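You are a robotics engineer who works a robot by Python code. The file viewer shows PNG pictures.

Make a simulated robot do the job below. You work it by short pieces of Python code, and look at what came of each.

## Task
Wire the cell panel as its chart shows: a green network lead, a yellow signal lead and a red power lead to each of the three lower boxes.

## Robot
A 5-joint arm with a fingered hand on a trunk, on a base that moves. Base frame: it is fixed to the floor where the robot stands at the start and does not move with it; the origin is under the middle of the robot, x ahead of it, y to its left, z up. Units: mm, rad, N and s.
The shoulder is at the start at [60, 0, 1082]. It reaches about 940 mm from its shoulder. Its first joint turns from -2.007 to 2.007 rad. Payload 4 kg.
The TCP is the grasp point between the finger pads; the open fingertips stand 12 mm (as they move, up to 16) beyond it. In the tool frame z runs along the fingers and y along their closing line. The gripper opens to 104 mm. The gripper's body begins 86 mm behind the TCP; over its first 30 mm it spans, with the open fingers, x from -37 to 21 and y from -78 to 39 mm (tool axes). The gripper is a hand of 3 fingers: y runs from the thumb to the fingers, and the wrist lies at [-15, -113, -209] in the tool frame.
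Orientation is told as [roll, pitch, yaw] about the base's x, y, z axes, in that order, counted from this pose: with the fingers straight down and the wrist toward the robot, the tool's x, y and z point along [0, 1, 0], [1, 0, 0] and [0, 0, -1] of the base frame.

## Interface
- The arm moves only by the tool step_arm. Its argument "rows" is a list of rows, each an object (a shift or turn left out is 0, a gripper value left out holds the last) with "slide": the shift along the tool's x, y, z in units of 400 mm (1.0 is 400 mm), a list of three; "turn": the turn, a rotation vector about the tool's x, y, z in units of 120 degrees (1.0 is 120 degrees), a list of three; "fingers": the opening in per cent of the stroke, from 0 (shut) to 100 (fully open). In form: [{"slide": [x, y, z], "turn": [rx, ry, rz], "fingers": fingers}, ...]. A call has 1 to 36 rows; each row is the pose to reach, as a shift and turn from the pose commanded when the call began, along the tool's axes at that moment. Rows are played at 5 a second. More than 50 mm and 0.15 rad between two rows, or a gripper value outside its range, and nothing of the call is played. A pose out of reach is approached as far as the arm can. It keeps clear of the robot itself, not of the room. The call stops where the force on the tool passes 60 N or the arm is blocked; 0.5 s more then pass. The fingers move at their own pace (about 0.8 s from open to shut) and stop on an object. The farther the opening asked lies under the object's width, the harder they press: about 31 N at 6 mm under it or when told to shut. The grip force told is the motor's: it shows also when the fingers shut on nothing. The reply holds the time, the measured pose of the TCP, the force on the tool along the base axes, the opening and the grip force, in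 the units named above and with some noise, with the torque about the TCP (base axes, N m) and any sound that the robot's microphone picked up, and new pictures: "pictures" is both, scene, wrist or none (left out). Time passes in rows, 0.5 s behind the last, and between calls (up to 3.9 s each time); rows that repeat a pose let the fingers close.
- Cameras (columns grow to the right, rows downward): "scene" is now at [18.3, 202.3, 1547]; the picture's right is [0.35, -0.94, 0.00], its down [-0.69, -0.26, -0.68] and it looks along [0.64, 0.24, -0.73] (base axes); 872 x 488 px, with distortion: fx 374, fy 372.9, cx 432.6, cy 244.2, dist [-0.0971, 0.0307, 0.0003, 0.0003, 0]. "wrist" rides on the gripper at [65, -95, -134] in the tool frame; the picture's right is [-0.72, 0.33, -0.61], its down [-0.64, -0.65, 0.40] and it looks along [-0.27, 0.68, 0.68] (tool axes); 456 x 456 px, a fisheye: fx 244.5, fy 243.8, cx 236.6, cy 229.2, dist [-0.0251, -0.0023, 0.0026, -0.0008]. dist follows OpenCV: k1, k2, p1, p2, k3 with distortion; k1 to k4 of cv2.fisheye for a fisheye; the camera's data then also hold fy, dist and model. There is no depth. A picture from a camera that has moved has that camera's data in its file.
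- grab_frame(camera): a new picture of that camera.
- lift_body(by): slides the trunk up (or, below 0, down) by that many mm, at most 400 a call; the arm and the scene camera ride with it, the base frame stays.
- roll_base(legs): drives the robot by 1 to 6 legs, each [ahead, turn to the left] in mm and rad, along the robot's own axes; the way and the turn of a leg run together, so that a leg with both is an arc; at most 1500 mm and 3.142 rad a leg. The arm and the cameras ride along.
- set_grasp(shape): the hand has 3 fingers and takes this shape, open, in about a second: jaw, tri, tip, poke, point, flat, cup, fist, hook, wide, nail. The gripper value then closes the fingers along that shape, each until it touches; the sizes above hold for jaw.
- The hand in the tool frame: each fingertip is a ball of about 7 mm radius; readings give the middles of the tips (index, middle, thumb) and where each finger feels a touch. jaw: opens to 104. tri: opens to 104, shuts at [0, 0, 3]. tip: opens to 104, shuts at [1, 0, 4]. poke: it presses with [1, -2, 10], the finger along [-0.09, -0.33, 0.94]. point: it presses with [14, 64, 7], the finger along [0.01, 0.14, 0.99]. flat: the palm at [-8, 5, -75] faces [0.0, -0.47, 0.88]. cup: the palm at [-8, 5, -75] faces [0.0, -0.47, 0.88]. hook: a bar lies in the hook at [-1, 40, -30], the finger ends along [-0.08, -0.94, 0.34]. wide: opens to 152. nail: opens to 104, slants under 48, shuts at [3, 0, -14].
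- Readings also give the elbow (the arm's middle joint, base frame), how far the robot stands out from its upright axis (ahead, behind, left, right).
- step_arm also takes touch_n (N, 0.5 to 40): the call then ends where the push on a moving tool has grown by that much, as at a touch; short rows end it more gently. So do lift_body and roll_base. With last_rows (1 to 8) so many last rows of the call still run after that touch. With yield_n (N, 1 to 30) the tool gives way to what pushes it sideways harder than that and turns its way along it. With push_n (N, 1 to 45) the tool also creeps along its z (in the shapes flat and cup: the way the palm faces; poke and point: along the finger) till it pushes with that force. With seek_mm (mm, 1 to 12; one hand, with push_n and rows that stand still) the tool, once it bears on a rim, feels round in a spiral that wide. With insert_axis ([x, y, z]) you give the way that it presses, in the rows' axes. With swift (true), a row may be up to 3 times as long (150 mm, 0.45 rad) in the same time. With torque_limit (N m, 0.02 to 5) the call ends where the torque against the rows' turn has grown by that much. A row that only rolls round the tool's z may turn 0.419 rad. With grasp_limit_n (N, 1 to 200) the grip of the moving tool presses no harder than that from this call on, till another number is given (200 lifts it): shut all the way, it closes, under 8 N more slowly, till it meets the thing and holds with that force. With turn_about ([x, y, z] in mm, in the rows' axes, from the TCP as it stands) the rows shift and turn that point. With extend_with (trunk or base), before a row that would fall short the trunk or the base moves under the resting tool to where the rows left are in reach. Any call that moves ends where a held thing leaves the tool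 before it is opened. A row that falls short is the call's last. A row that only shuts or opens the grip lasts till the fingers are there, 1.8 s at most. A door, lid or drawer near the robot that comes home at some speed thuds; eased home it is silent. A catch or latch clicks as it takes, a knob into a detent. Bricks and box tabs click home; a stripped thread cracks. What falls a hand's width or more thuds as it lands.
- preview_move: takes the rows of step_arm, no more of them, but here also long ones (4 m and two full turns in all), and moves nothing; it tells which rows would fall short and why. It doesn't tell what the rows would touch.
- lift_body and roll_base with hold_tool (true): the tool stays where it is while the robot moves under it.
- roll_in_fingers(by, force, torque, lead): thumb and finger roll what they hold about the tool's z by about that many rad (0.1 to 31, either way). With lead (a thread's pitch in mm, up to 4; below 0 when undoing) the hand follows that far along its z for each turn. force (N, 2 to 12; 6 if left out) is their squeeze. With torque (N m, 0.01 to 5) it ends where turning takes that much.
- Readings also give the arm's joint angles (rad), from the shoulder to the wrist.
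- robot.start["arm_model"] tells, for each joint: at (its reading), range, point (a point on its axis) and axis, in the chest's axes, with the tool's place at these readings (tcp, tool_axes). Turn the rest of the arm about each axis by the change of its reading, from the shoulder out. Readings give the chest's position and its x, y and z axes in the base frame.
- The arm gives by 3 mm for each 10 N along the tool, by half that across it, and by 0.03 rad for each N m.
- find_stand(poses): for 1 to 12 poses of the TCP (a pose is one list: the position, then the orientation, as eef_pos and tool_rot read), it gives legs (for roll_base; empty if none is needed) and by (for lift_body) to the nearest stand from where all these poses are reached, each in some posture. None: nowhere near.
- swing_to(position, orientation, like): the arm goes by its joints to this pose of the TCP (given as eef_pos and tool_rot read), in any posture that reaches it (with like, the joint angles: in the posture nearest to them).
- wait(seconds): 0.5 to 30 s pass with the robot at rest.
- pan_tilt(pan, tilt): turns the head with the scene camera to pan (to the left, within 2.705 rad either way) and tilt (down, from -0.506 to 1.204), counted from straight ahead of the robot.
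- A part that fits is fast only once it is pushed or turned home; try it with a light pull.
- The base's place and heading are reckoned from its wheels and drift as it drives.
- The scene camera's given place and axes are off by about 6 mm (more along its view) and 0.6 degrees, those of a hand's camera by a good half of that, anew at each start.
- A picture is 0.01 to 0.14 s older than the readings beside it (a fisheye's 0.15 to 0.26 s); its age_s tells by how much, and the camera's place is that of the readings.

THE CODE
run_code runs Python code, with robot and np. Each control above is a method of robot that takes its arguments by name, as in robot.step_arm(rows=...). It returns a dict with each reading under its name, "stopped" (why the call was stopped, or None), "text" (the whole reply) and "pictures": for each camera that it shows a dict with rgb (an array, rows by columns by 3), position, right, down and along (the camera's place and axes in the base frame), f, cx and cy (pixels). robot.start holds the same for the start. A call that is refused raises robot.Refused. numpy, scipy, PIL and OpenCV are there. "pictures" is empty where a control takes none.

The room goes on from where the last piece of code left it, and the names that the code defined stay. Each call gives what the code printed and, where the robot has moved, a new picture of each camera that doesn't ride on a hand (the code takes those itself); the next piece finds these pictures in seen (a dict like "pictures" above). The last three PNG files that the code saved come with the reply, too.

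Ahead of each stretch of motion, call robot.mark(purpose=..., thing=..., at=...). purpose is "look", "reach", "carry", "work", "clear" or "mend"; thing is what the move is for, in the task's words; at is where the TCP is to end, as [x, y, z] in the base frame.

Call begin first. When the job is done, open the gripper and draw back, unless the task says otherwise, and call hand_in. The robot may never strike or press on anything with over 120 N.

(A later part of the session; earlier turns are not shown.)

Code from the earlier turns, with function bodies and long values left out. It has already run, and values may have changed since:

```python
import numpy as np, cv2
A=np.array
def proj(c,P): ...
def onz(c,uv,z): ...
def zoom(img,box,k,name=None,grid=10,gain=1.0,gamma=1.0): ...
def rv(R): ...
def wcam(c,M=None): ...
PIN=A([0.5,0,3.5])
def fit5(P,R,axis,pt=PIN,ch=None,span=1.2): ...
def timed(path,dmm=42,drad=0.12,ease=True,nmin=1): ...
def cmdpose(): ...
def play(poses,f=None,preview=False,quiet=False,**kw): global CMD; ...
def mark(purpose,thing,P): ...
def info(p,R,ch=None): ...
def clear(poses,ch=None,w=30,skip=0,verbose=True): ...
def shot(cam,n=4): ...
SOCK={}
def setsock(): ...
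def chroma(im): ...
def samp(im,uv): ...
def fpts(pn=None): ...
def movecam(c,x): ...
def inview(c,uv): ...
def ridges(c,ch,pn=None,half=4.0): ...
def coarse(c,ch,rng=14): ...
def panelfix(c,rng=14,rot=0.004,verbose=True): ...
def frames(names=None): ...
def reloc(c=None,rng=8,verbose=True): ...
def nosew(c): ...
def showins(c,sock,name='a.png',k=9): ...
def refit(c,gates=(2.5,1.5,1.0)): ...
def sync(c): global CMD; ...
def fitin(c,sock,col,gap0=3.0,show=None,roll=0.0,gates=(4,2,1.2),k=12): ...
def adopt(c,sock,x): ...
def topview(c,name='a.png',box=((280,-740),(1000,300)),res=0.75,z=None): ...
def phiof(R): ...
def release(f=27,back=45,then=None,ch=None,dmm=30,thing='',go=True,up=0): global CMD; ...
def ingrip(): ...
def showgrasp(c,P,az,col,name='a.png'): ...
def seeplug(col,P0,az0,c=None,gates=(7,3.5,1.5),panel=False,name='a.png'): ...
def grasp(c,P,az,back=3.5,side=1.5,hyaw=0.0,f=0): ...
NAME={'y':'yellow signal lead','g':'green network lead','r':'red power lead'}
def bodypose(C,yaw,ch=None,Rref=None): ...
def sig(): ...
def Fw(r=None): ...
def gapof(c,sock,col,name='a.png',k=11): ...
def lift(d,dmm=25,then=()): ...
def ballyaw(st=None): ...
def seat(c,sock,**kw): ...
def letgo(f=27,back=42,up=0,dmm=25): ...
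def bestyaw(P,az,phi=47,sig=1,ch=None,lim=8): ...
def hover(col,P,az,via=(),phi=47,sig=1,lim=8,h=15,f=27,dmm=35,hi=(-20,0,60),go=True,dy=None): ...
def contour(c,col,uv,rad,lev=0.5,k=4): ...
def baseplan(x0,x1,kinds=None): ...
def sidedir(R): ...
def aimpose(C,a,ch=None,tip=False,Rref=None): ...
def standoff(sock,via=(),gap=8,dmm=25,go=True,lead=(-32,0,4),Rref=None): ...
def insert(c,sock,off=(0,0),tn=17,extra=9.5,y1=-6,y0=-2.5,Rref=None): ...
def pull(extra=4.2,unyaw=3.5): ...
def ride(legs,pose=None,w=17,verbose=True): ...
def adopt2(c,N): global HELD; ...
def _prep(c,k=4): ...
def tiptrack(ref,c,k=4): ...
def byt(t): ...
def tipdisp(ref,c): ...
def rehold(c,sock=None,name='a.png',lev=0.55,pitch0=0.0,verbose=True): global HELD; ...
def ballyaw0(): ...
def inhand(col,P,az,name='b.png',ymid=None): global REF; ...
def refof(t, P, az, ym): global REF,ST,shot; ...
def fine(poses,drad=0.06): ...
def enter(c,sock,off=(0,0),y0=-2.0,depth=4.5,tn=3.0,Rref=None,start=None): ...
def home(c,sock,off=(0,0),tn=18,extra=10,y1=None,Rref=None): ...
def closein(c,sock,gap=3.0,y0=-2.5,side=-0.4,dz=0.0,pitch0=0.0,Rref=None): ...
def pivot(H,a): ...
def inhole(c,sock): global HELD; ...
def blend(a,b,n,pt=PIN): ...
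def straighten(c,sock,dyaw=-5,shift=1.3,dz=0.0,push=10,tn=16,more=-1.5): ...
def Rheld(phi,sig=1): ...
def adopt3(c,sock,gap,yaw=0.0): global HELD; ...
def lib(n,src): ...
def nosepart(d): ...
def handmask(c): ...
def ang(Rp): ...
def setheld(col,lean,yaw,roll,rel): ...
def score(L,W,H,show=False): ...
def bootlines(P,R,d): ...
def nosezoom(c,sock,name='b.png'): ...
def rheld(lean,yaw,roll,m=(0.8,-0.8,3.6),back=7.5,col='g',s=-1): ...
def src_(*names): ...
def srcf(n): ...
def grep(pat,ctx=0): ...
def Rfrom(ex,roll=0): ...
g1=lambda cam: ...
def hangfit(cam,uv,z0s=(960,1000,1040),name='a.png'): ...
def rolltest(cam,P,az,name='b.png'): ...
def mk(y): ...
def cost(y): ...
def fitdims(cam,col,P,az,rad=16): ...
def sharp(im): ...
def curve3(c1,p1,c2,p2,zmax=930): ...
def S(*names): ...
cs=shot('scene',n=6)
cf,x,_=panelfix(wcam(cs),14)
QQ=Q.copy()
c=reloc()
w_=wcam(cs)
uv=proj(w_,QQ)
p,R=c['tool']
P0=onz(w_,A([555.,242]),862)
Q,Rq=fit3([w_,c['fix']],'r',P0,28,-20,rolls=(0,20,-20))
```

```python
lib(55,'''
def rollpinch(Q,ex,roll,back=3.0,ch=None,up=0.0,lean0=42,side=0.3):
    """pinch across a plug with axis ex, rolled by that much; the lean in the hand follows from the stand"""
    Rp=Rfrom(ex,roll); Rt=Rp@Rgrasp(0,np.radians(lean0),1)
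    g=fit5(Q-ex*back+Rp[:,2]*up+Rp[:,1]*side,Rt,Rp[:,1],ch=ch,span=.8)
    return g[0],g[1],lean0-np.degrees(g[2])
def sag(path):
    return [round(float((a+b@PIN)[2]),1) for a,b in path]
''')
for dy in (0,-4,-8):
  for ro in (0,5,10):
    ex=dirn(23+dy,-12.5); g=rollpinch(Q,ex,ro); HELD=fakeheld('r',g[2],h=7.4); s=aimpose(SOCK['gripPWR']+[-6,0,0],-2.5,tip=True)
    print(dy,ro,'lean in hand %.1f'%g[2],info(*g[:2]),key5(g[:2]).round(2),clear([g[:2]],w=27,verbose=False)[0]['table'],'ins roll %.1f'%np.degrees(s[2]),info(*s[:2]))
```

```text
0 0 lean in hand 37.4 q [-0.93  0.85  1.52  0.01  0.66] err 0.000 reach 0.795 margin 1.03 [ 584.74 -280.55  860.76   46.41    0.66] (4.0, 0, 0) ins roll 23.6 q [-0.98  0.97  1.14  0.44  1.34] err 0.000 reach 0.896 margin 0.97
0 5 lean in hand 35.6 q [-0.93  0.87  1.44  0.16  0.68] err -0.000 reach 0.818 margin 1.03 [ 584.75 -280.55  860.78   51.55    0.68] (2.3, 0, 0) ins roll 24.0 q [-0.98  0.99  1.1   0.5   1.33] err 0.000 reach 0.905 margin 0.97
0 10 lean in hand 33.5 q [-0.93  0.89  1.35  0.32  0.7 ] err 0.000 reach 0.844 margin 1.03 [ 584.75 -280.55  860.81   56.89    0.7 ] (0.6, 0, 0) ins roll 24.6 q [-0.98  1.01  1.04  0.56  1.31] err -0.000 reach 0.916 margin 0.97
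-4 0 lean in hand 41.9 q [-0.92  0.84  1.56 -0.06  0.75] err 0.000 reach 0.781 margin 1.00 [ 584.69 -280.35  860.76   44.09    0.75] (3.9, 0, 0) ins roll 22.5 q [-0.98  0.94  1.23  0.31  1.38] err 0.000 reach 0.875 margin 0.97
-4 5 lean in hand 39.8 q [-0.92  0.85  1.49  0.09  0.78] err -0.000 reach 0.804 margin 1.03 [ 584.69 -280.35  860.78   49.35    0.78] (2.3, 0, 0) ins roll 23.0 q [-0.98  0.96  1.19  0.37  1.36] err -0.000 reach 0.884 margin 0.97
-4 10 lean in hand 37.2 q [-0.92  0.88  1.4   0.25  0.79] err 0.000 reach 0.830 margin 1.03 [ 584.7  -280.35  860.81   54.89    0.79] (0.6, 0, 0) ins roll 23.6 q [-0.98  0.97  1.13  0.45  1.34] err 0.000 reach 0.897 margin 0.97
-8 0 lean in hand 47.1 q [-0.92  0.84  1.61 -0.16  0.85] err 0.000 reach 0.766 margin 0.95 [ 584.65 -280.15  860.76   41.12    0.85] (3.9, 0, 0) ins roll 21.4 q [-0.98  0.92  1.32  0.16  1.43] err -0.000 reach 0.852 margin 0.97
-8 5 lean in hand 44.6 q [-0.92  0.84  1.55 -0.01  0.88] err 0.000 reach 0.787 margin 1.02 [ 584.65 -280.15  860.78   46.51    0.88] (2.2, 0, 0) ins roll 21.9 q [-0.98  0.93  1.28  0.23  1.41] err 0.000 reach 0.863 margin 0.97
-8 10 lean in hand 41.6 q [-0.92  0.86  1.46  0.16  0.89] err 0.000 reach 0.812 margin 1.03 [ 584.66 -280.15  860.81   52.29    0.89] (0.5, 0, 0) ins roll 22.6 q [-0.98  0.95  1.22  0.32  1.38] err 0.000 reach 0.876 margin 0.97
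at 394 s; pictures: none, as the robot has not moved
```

```python
g=rollpinch(Q,dirn(22,-12.5),3); k=key5(g[:2]); k0=key5(); print(k0.round(2),k.round(2),g[2])
keys=[k0+[1,0,12,-2,-.02],np.r_[(k0[:2]*.55+k[:2]*.45),888,(k0[3]+k[3])/2,(k0[4]+k[4])/2],k+[1,0,19,0,0]]
pa=timed(path5(keys),dmm=15,drad=.11); clear(pa,w=27); print(len(pa),sag(pa))
mark('mend',NAME['r'],g[0]); play(pa,f=27)
c=reloc(); cs=shot('scene',n=6); w_=wcam(cs)
Q,Rq=fit3([c['fix'],w_],'r',Q,23,-12.5,rolls=(0,20,-20))
zoom(c['fix'],(120,180,330,400),5,'b.png',10,gain=1.7,gamma=.85)
```

```text
[ 603.54 -289.22  864.75   74.73    1.18] [ 584.73 -280.5   860.77   48.95    0.69] 37.41887058788721
clear {'table': (2.6, 0, 0), 'boxes': (35.4, 0, 17)} qmargin 0.85 reach 0.945
9 [869.4, 878.8, 884.5, 887.3, 888.0, 887.0, 884.5, 881.5, 879.8]
t 396.1 pinch [ 585.7 -280.7  881.1] F [ 0.8  0.2 -0.5] M [-0.    0.01 -0.03] w 30.3 g 0.0 tips [[0.6, 22.2, 3.9], [-9.7, -4.3, -47.3], [0.4, -21.9, 2.3]] stop None
    joints allow a turn about the tool's z of: [0.0, 0.0]
    stops so far: 1
    err to aim [-0.  -0.2  1.3] [-0.11  0.12  0.05]
panel n 230 med px 0.05 shift [ 0.6 -0.3  1.9] rot [ 0.04  0.2  -0.38] sd [0.15 0.09 0.13]
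roll0 0 score -19.8 [ 585.7 -278.9  861.9] [ 21.  -23.5   2.5] [69, 29] [-0.01 -0.14]
roll0 20 score -17.9 [ 586.1 -279.9  861.1] [ 24.5 -17.4  47.1] [68, 29] [-0.05 -0.2 ]
roll0 -20 score -19.4 [ 585.6 -278.9  862.1] [ 20.7 -23.9  -0.1] [69, 28] [ 0.02 -0.13]
at 396 s; pictures: scene, a.png, b.png
```

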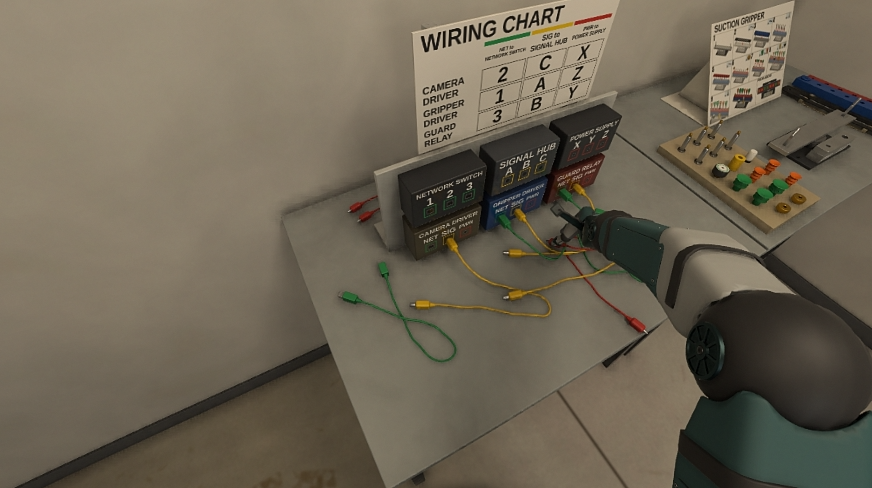

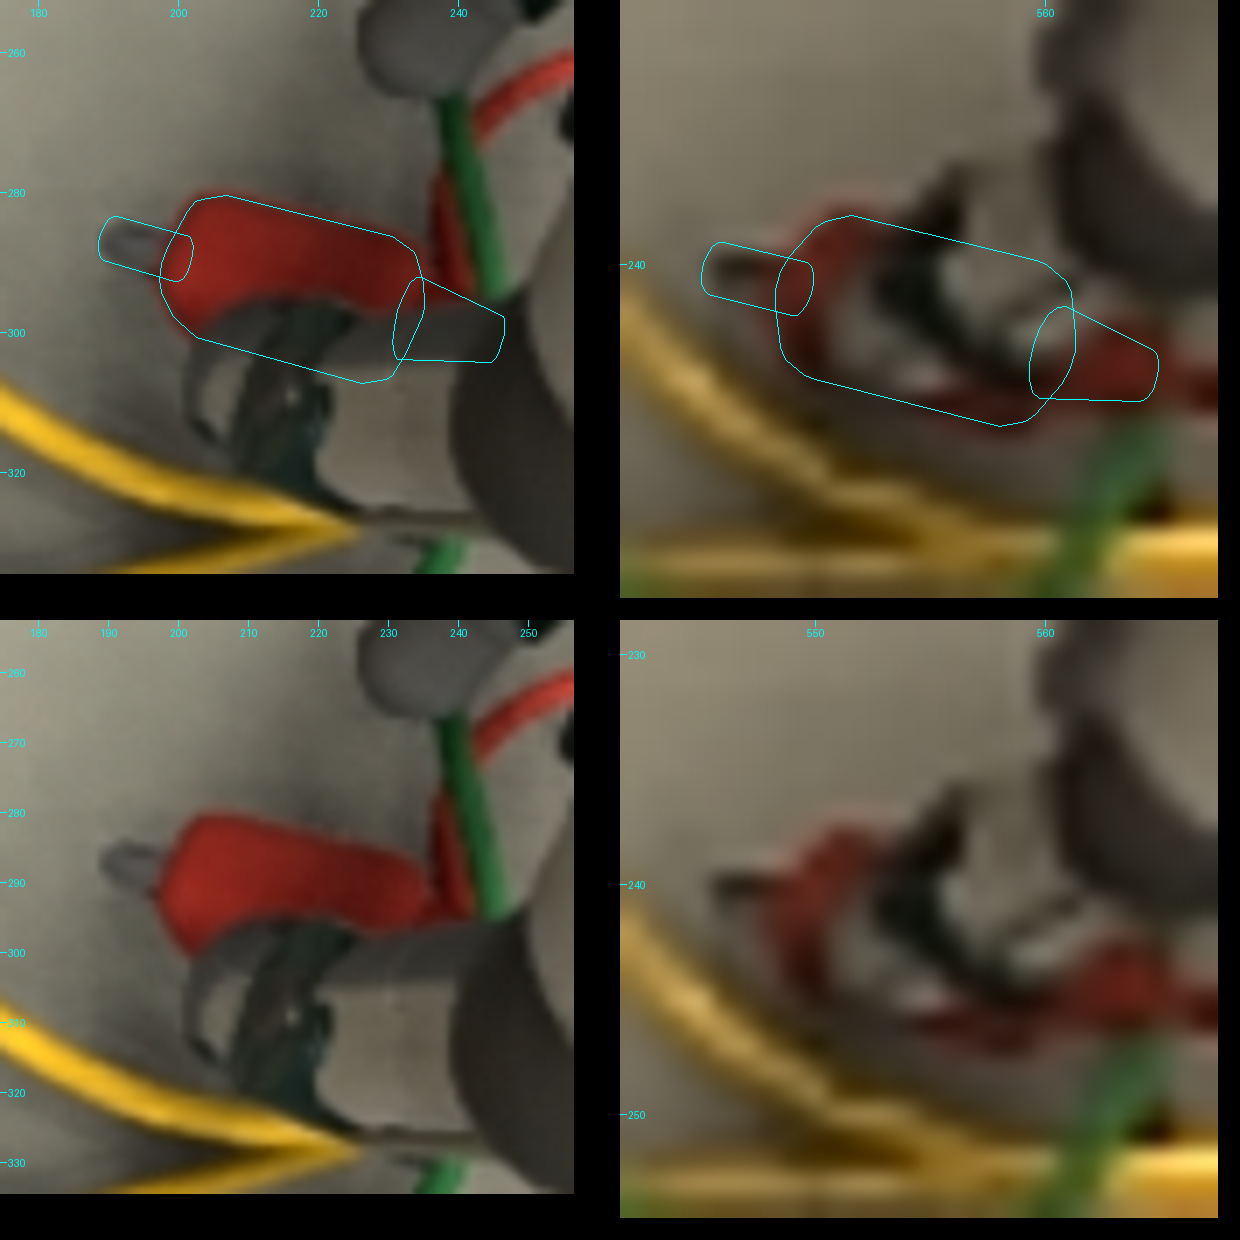

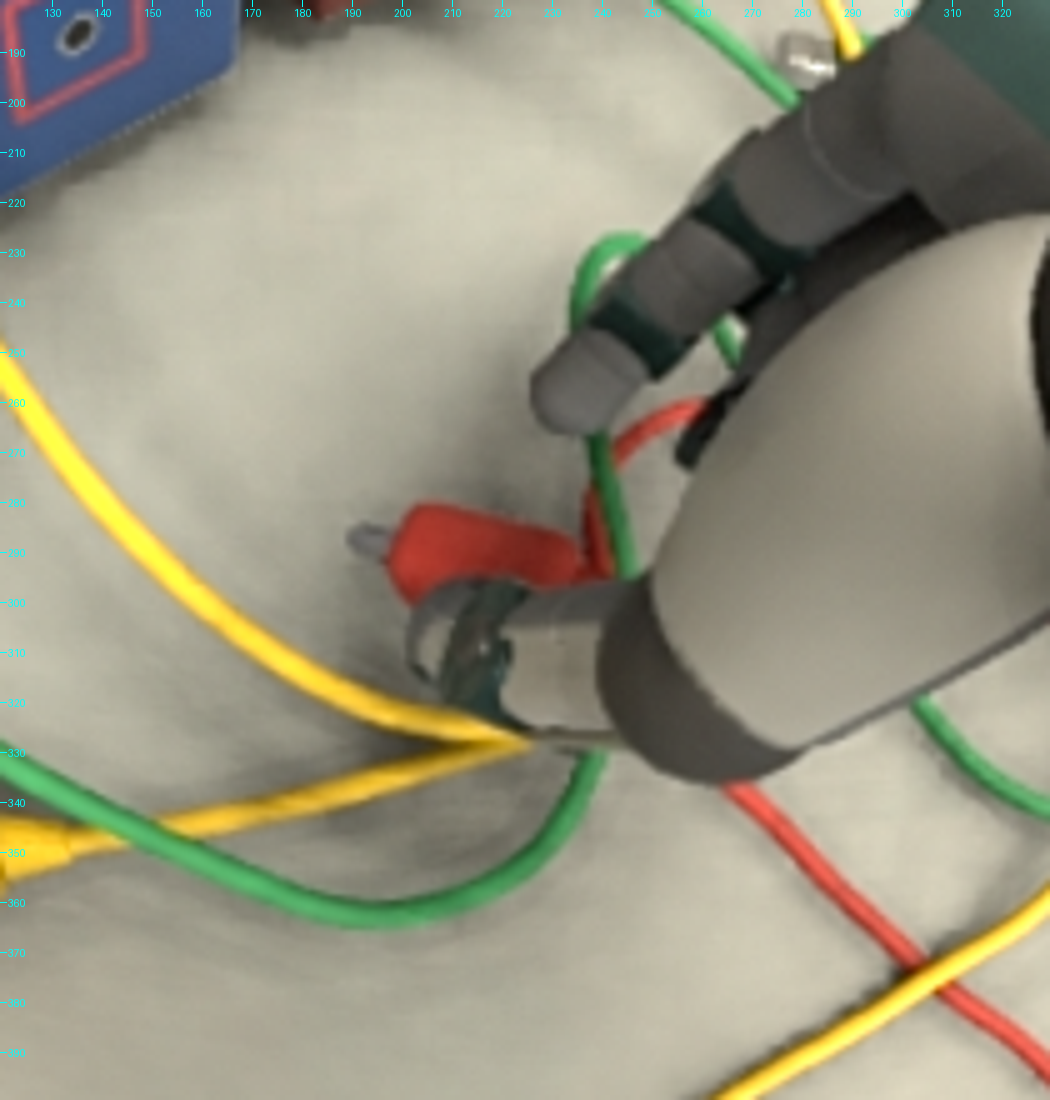

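```python
sync(c); p,R=cmdpose(); ex=Rq[:,0]; tgt=Q-ex*2.6+R[:,1]*-0.3; P0=p+R@PIN; print(tgt.round(1),P0.round(1),'yaw off %.1f'%np.degrees(np.arcsin(R[:,1]@ex)))
pa=[]
for t in (.12,.32,.55,.75,.9,1):
    Pn=P0+(tgt-P0)*[t**1.5,min(1,t*2),t]; pa.append(fit5(Pn,R,R[:,1])[:2])
print(np.degrees(rv(pa[-1][1]@R.T)).round(1))
mark('reach',NAME['r'],pa[-1][0]); r=play(pa+pa[-1:],touch_n=2.5)
c=reloc(); Q2,Rq2=fit3([c['fix']],'r',Q,*angs(Rq)[:2],rolls=(0,))
p,R=c['tool']; print('pinch rel',(Rfrom(Rq2[:,0],0).T@(p+R@PIN-Q2)).round(1))
```

```text
[ 583.4 -279.5  863. ] [ 586.4 -281.7  882.6] yaw off 1.3
[ 0.1 -0.2 -0. ]
t 397.8 pinch [ 582.9 -280.4  862.2] F [0.4 0.2 0.5] M [ 0.01  0.01 -0.04] w 30.5 g 0.0 tips [[0.3, 20.9, 4.4], [-9.7, -4.3, -47.3], [0.8, -21.7, 2.9]] stop None
    joints allow a turn about the tool's z of: [0.0, 0.0]
    stops so far: 1
    err to aim [-0.4 -0.9 -0.8] [ 0.06 -0.12 -0.06]
panel n 211 med px 0.05 shift [2.1 0.5 0.3] rot [-0.26  0.25  0.25] sd [0.14 0.1  0.16]
roll0 0 score -19.6 [ 584.1 -278.7  859.3] [ 22.2 -10.6  -1.3] [94] [0.22]
pinch rel [-0.9 -0.8  3.4]
at 398 s; pictures: scene, a.png
```

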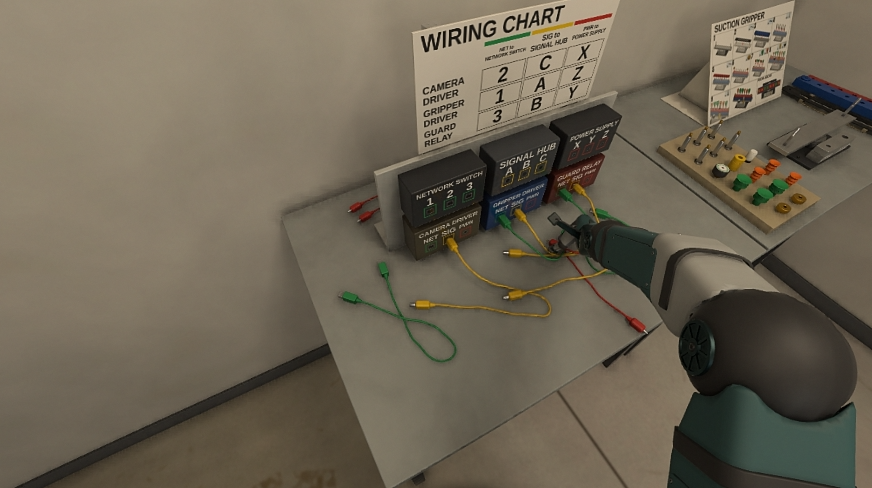

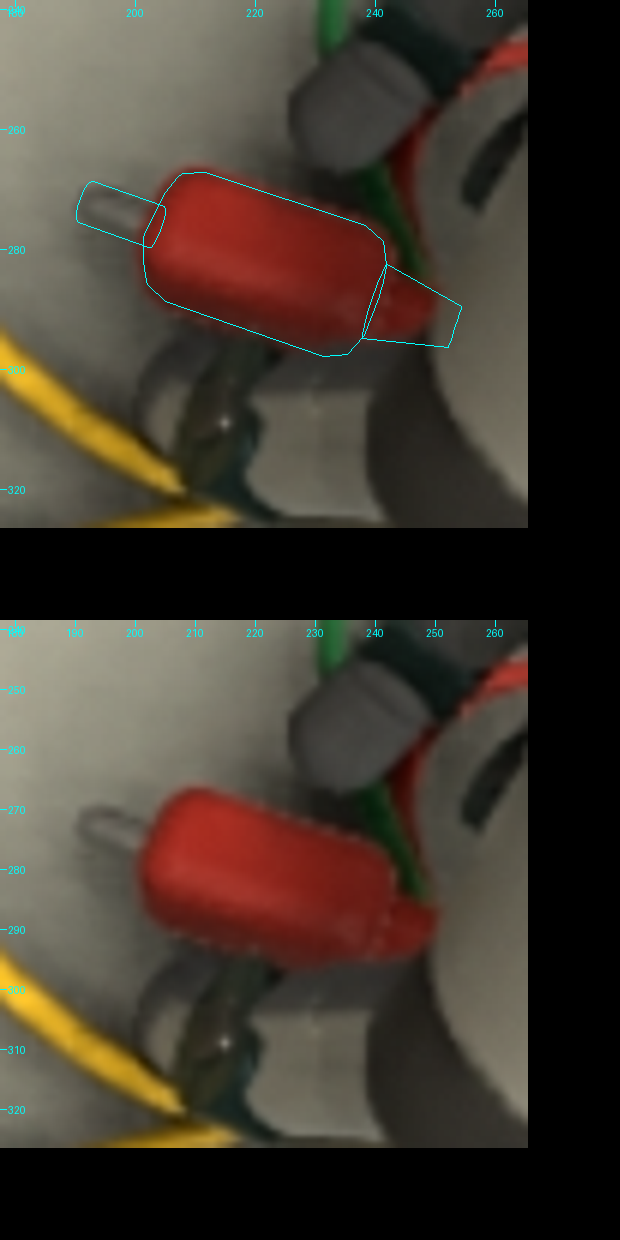

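```python
sync(c); p,R=cmdpose(); e=dirn(22,0); P0=p+R@PIN
pa=[fit5(P0+e*a+[0,0,z]+R[:,1]*-s,R,R[:,1])[:2] for a,z,s in ((2.5,1.0,.8),(6,1.2,1.8),(8.5,.5,2.2))]
mark('mend',NAME['r'],pa[-1][0]); r=play(pa,touch_n=None)
c=reloc(); Q2,Rq2=fit3([c['fix']],'r',Q2,*angs(Rq2)[:2],rolls=(0,))
p,R=c['tool']; print('pinch rel',(Rfrom(Rq2[:,0],0).T@(p+R@PIN-Q2)).round(1))
```

```text
t 398.7 pinch [ 591.3 -276.   864.5] F [-0.2  0.6  1.1] M [-0.01  0.05  0.01] w 29.9 g 0.0 tips [[0.3, 20.9, 4.4], [-9.7, -4.3, -47.3], [-1.3, -21.9, 3.1]] stop None
    joints allow a turn about the tool's z of: [0.0, 0.0]
    stops so far: 1
    err to aim [ 0.1 -1.6  1.1] [-0.04 -0.06 -0.06]
panel n 217 med px 0.05 shift [-2.2  0.2 -1.7] rot [-0.15  0.19 -0.15] sd [0.14 0.09 0.15]
roll0 0 score -18.6 [ 585.6 -274.5  860.2] [ 26.  -15.7  -5.7] [88] [0.16]
pinch rel [ 1.3 -2.7  4.1]
at 399 s; pictures: scene, a.png
```

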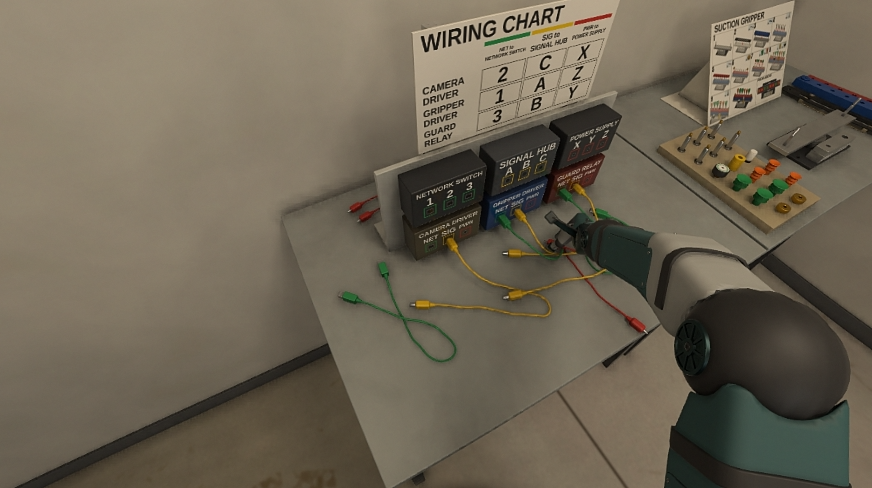

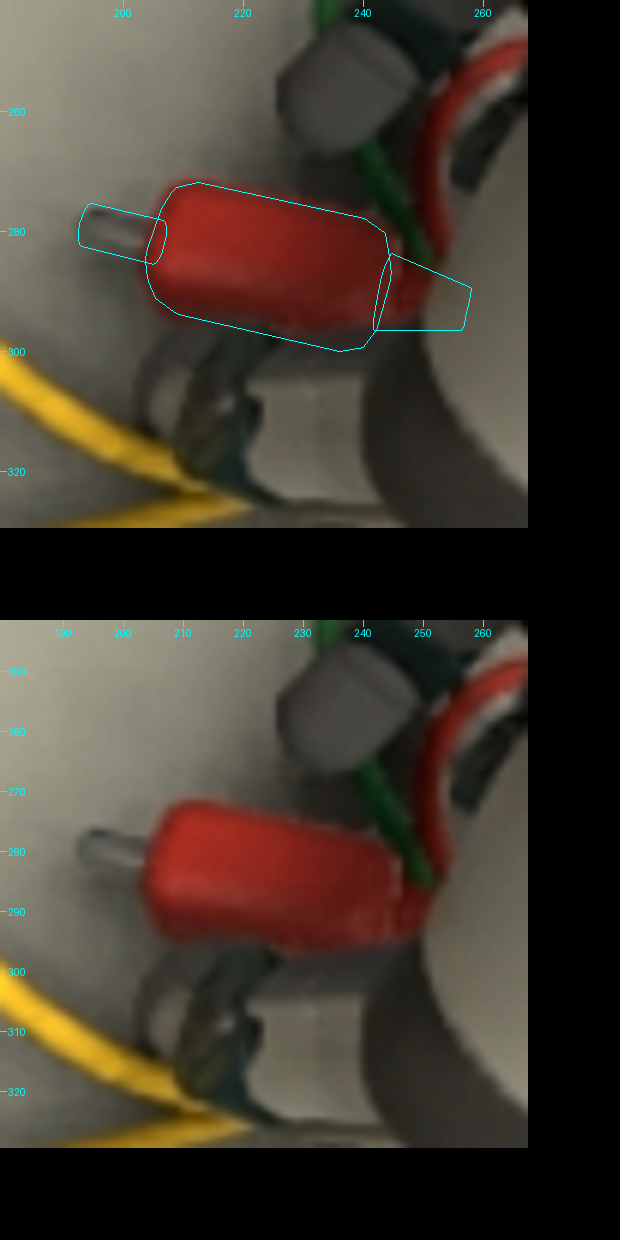

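```python
sync(c); p,R=cmdpose(); e=dirn(24,0); P0=p+R@PIN
pa=[fit5(P0+e*a+[0,0,z],R,R[:,1])[:2] for a,z in ((0,4),(1,11),(4,16),(7,17))]
r=play(pa)
c=reloc(); cs=shot('scene',n=6); w_=wcam(cs); Q,Rq=fit3([c['fix']],'r',Q2,*angs(Rq2)[:2],rolls=(0,20,-20))
p,R=c['tool']; print('pinch rel',(Rfrom(Rq[:,0],0).T@(p+R@PIN-Q)).round(1))
zoom(c['fix'],(150,200,300,370),7,'b.png',10,gain=1.7,gamma=.85)
uv=proj(w_,Q); zoom(w_,(uv[0]-45,uv[1]-35,uv[0]+75,uv[1]+45),10,'c.png',10,gain=1.5)
```

```text
t 400.1 pinch [ 596.5 -270.5  881.6] F [ 0.6  0.5 -0.1] M [-0.01  0.02  0.01] w 30.3 g 0.2 tips [[0.3, 20.9, 4.4], [-9.7, -4.3, -47.3], [0.5, -21.4, 2.8]] stop None
    joints allow a turn about the tool's z of: [0.0, 0.0]
    stops so far: 1
    err to aim [1.2 2.5 0.8] [ 0.2  -0.57 -0.24]
panel n 235 med px 0.06 shift [ 2.5 -0.3 -0.1] rot [-0.24  0.01 -0.07] sd [0.14 0.09 0.11]
roll0 0 score -6.6 [ 586.1 -273.9  860.1] [ 26.2 -16.8   2.7] [29] [0.01]
roll0 20 score -6.6 [ 586.6 -274.9  858.1] [35.   0.1 20.7] [29] [0.01]
roll0 -20 score -6.6 [ 586.3 -274.7  860.3] [ 27.4 -14.4 -19.7] [29] [0.01]
pinch rel [ 6.7 -2.2 24. ]
at 400 s; pictures: scene, a.png, b.png, c.png
```

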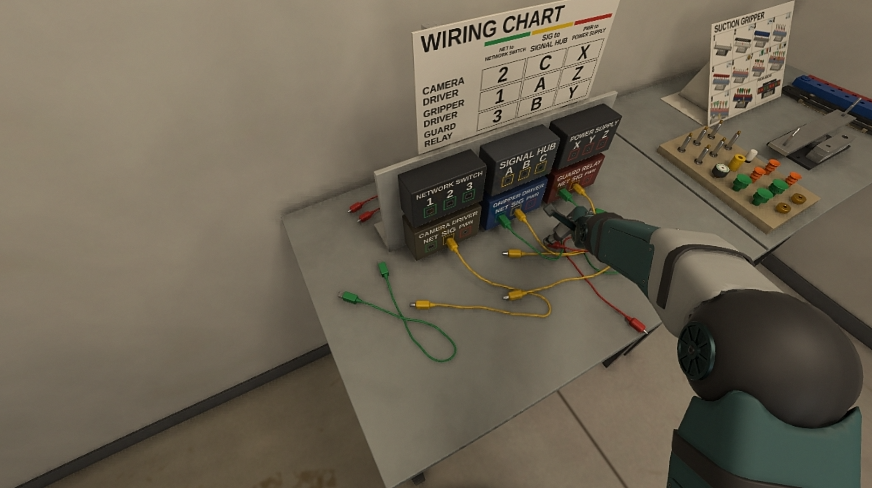

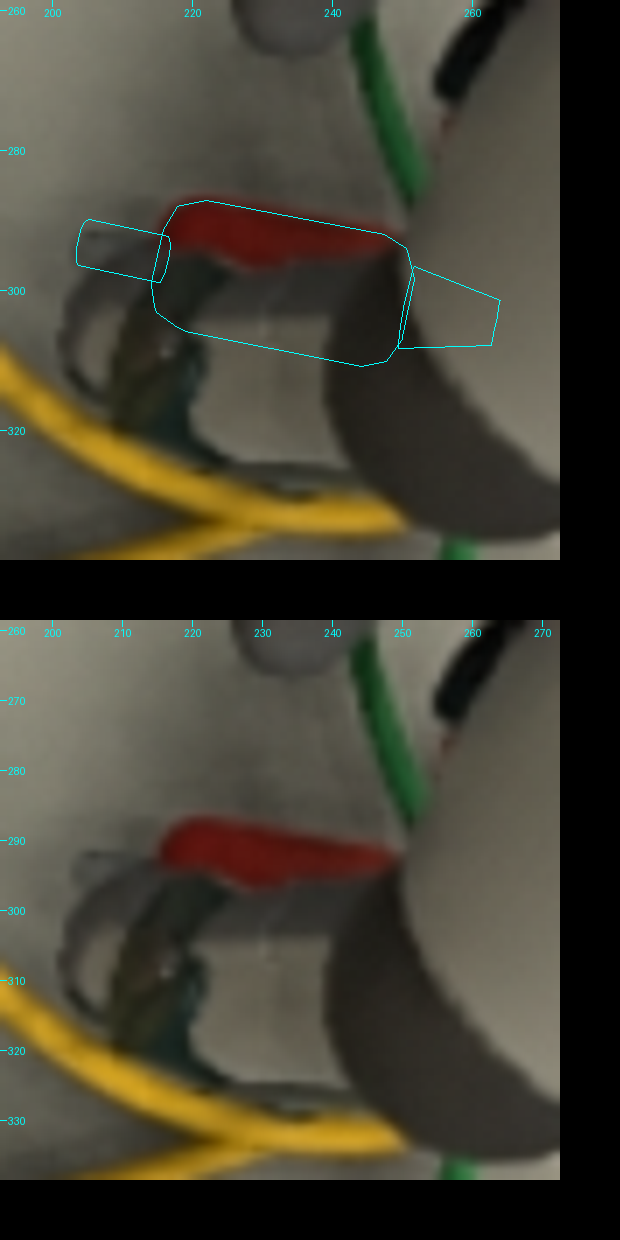

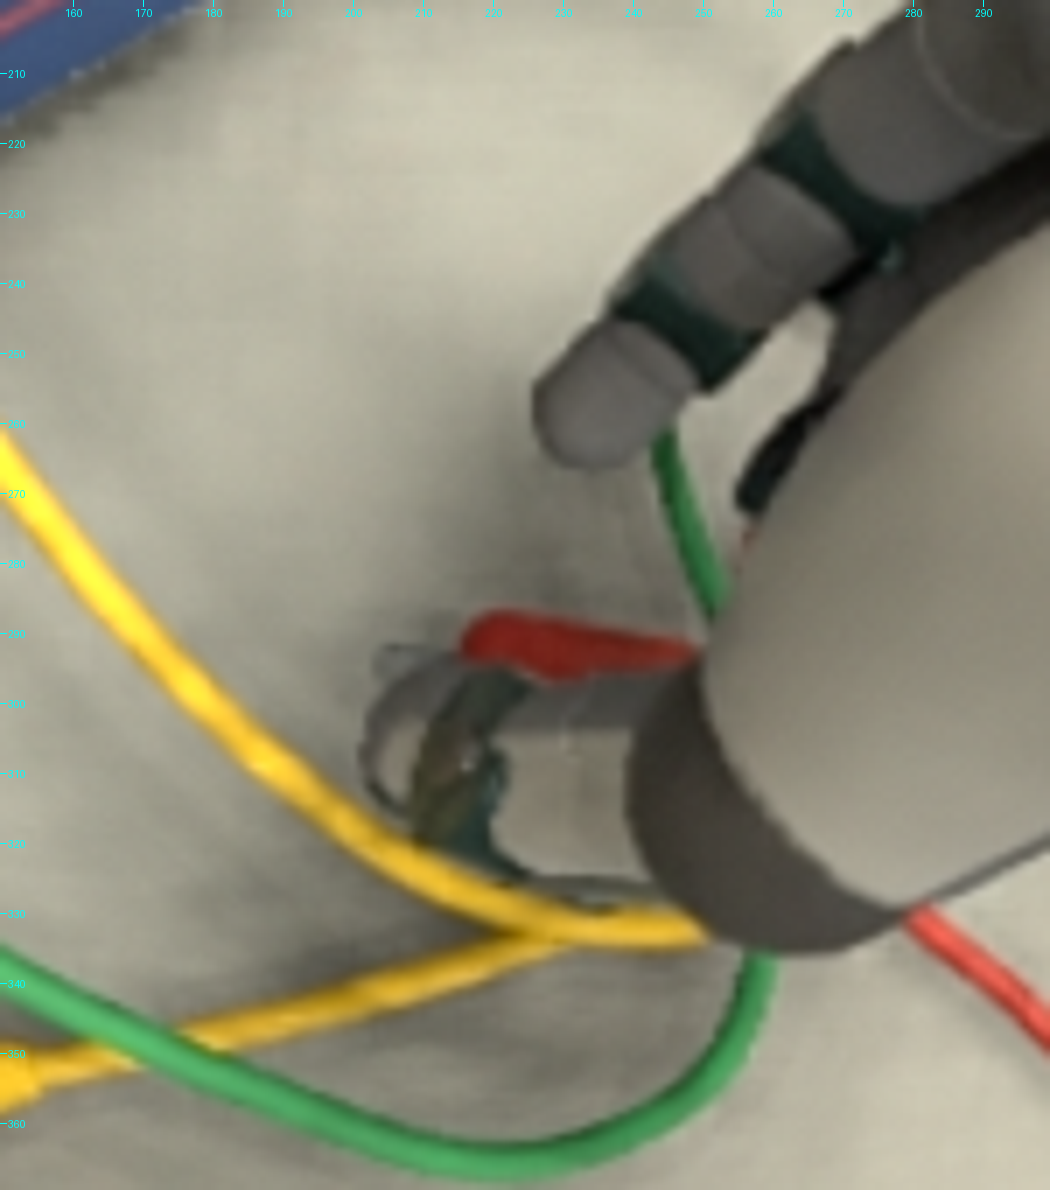

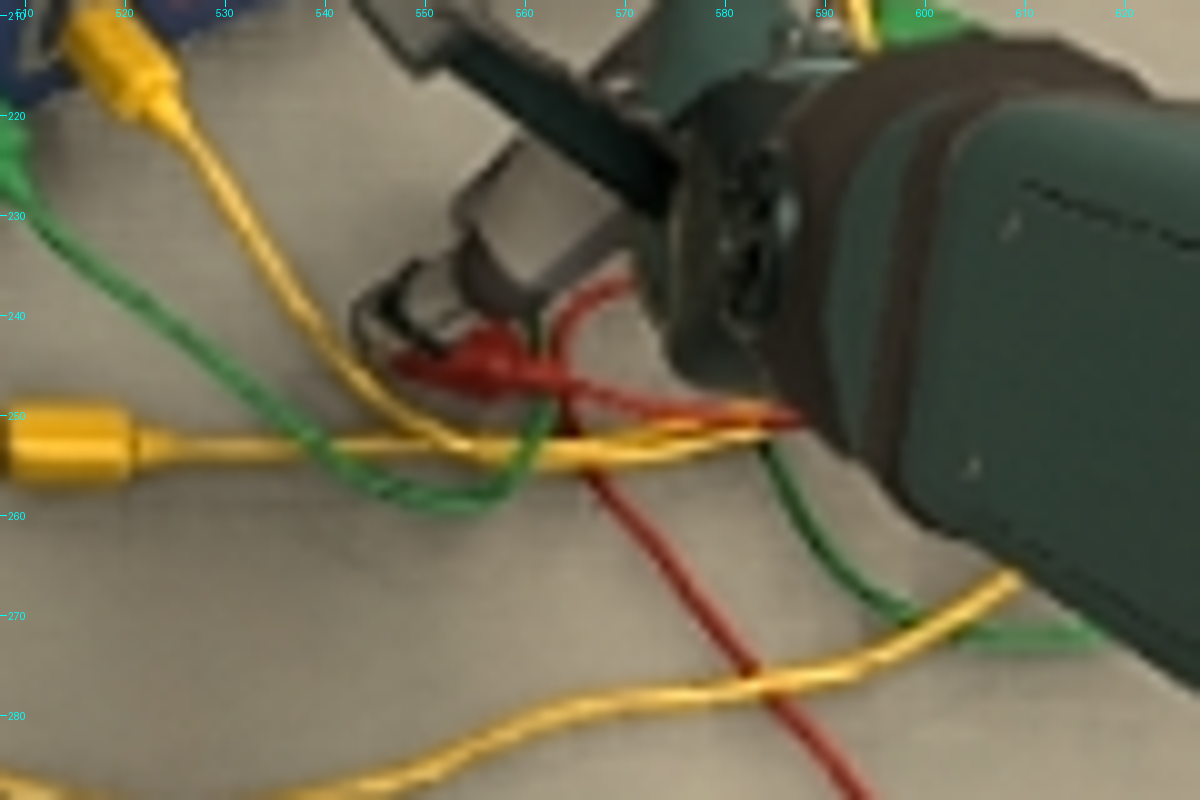

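```python
sync(c); QQ=A([586.,-274.3,860.5]); ex=dirn(25.5,-17)
g=rollpinch(QQ,ex,6,back=2.6,side=-1.2); print('lean in hand %.1f'%g[2],np.degrees(rv(g[1]@cmdpose()[1].T)).round(1))
k=key5(g[:2]); e=dirn(25.5,0); k0=key5()
keys=[k+np.r_[e*14+[0,0,11],0,0],k+np.r_[e*13+[0,0,2],0,0],k+np.r_[e*8+[0,0,0],0,0],k]
pa=timed(path5(keys),dmm=5,drad=.05); print(len(pa),sag(pa)); clear(pa,w=27)
mark('reach',NAME['r'],g[0]); r=play(pa,touch_n=3)
c=reloc(); Q2,Rq2=fit3([c['fix']],'r',QQ,25.5,-17,rolls=(0,))
p,R=c['tool']; print('pinch rel',(Rfrom(Rq2[:,0],6).T@(p+R@PIN-Q2)).round(1))
```

```text
lean in hand 37.9 [1.  6.4 3.2]
10 [881.6, 880.6, 878.1, 873.5, 868.8, 864.2, 861.4, 861.1, 861.1, 861.1]
clear {'table': (2.4, 9, 0)} qmargin 1.00 reach 0.832
t 402.6 pinch [ 583.8 -276.   860.2] F [0.7 1.1 2. ] M [-0.01 -0.   -0.02] w 24.7 g 0.0 tips [[0.3, 20.9, 4.4], [-9.7, -4.3, -47.3], [-0.2, -22.6, 4.0]] stop None
    touch: [[-5.2, 22.4, 12.3], -, -]
    joints allow a turn about the tool's z of: [0.0, 0.0]
    stops so far: 1
    err to aim [-0.4  0.4 -1. ] [ 0.17 -0.12 -0.37]
panel n 202 med px 0.05 shift [-0.2  1.1  0.1] rot [-0.22  0.3   0.18] sd [0.14 0.1  0.14]
roll0 0 score -7.6 [ 586.8 -271.7  860. ] [ 36.8 -14.6  -7.1] [38] [0.01]
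pinch rel [-4.  -1.7 -0.1]
at 403 s; pictures: scene, a.png
```

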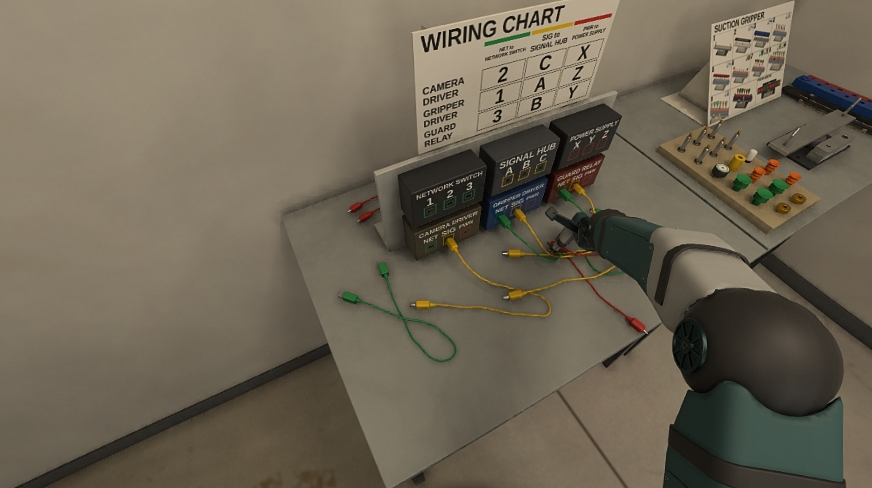

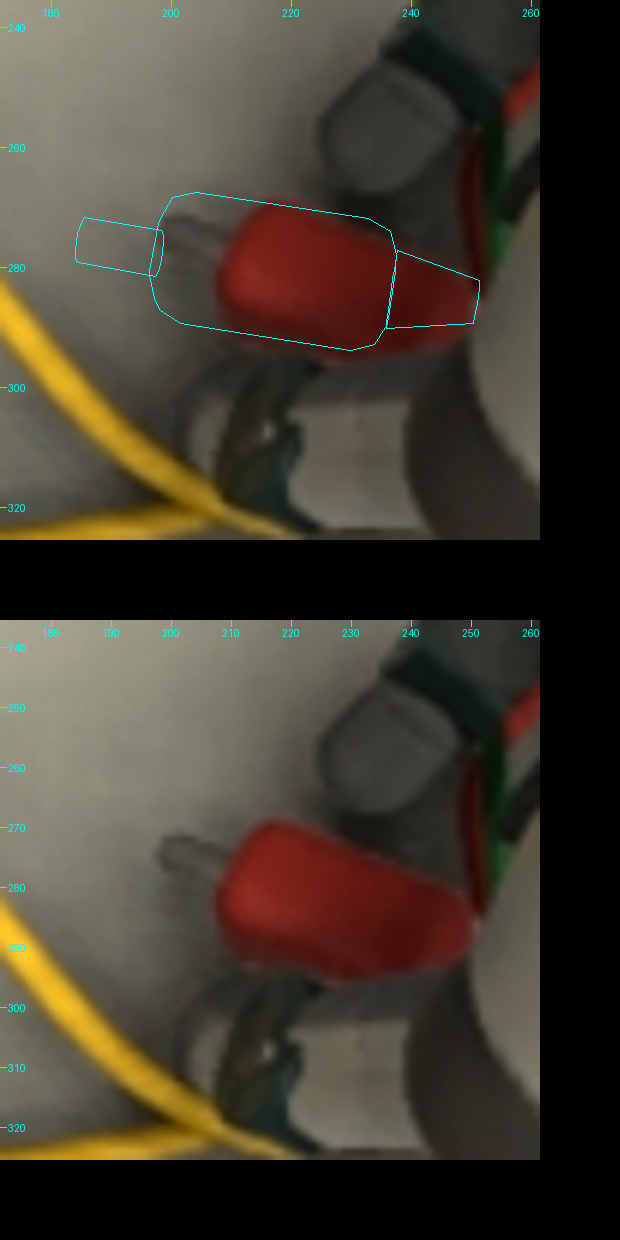

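```python
P0=onz(c['fix'],A([229.,285]),861); print(P0)
Q2,Rq2=fit3([c['fix']],'r',P0,22,-18,rolls=(0,15,-15),noses=[A([198.2,274.])])
p,R=c['tool']; print('pinch rel',(Rfrom(Rq2[:,0],6).T@(p+R@PIN-Q2)).round(1),'yaw off %.1f'%np.degrees(np.arcsin(R[:,1]@Rq2[:,0])),(p+R@PIN).round(1))
zoom(c['fix'],(150,200,300,370),7,'b.png',10,gain=1.9,gamma=.85)
```

```text
[ 579.127 -275.834  861.   ]
roll0 0 score -14.6 [ 579.3 -275.9  859.5] [ 23.3 -11.7  -3.4] [77] [0.02]
roll0 15 score -14.3 [ 579.3 -275.9  859.5] [ 23.3 -11.9  -2.9] [77] [0.]
roll0 -15 score -14.5 [ 579.3 -275.9  859.4] [ 23.4 -11.6  -3.4] [77] [0.02]
pinch rel [ 4.8 -1.4  2.4] yaw off 1.4 [ 584.6 -275.4  860.7]
at 403 s; pictures: a.png, b.png
```

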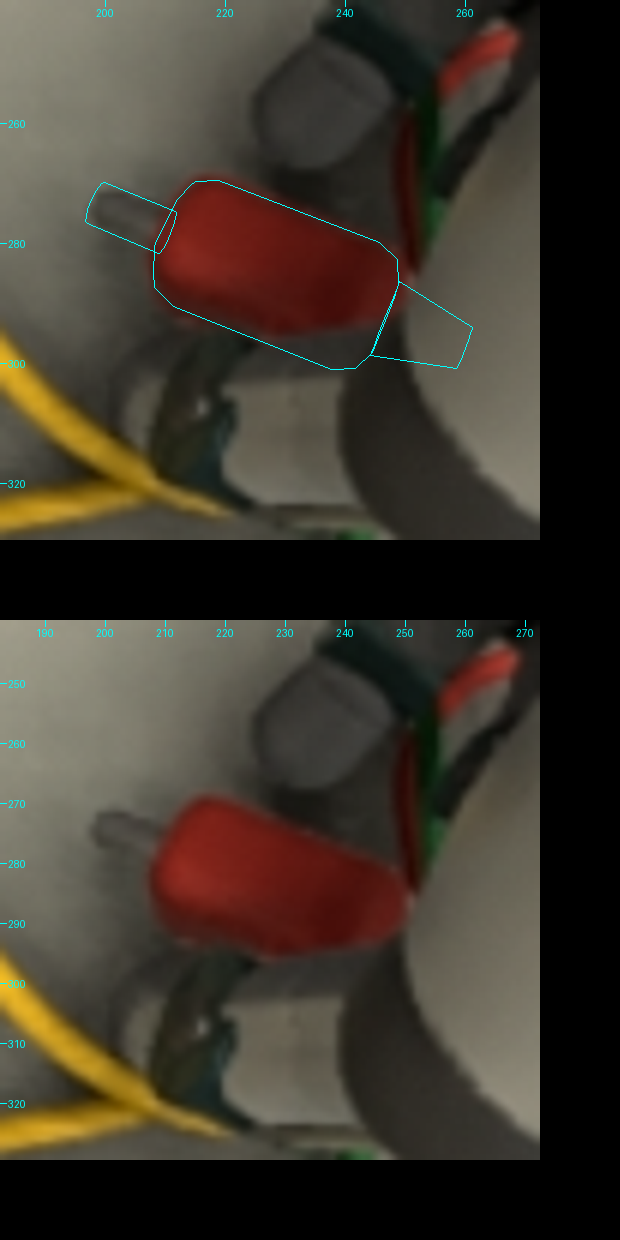

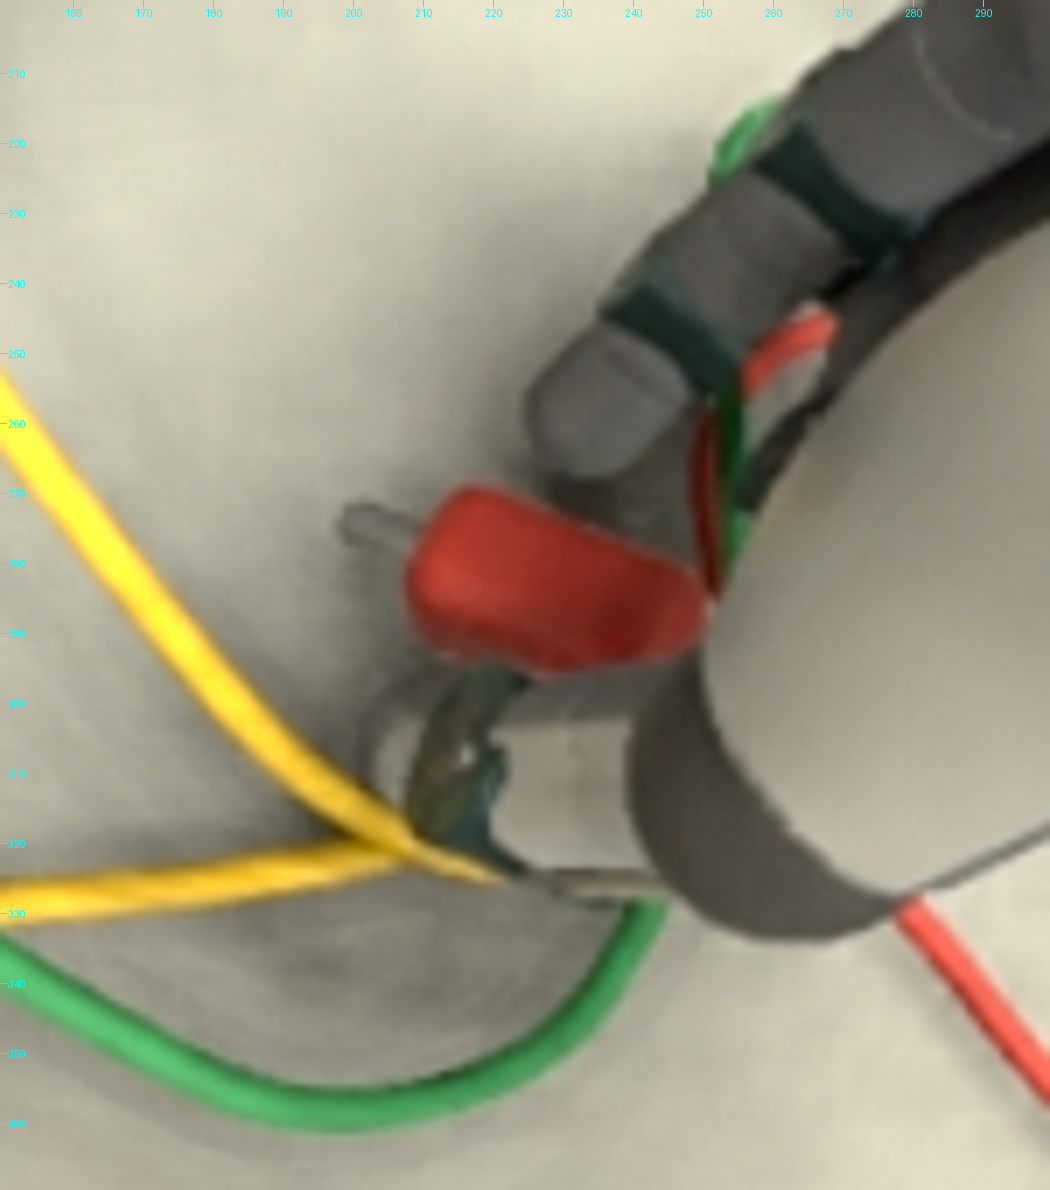

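```python
sync(c); p,R=cmdpose(); e=dirn(23.3,0); P0=p+R@PIN; print(P0.round(1))
pa=[fit5(P0-e*a+[0,0,z]+R[:,1]*-s,R,R[:,1])[:2] for a,z,s in ((2.5,.2,.3),(5.5,.2,.5),(7.0,0,.6))]
r=play(pa)
c=reloc(); Q2,Rq2=fit3([c['fix']],'r',Q2-e*2,23,-12,rolls=(0,15))
p,R=c['tool']; print('pinch rel',(Rfrom(Rq2[:,0],6).T@(p+R@PIN-Q2)).round(1),'yaw off %.1f'%np.degrees(np.arcsin(R[:,1]@Rq2[:,0])),(p+R@PIN).round(1))
```

```text
[ 584.6 -275.4  860.7]
t 404.0 pinch [ 576.8 -278.4  860.1] F [ 0.8 -1.2  2. ] M [-0.01 -0.    0.  ] w 29.3 g 0.2 tips [[0.3, 20.9, 4.4], [-9.7, -4.3, -47.3], [-0.3, -21.3, 2.0]] stop None
    touch: [[-4.5, 21.7, 10.8], -, -]
    joints allow a turn about the tool's z of: [0.0, 0.0]
    stops so far: 1
    err to aim [-1.2 -0.8 -0.7] [ 0.06 -0.13 -0.18]
panel n 194 med px 0.05 shift [ 0.8  0.3 -1.5] rot [-0.25  0.21  0.  ] sd [0.15 0.12 0.16]
roll0 0 score -18.6 [ 575.2 -276.2  860.2] [ 19.2 -17.4  -1.3] [90] [0.19]
roll0 15 score -16.6 [ 575.6 -277.1  858.4] [30.7  5.1 -2. ] [88] [0.17]
pinch rel [ 1.5 -2.   0.9] yaw off 5.7 [ 577.4 -277.6  860.5]
at 404 s; pictures: scene, a.png
```

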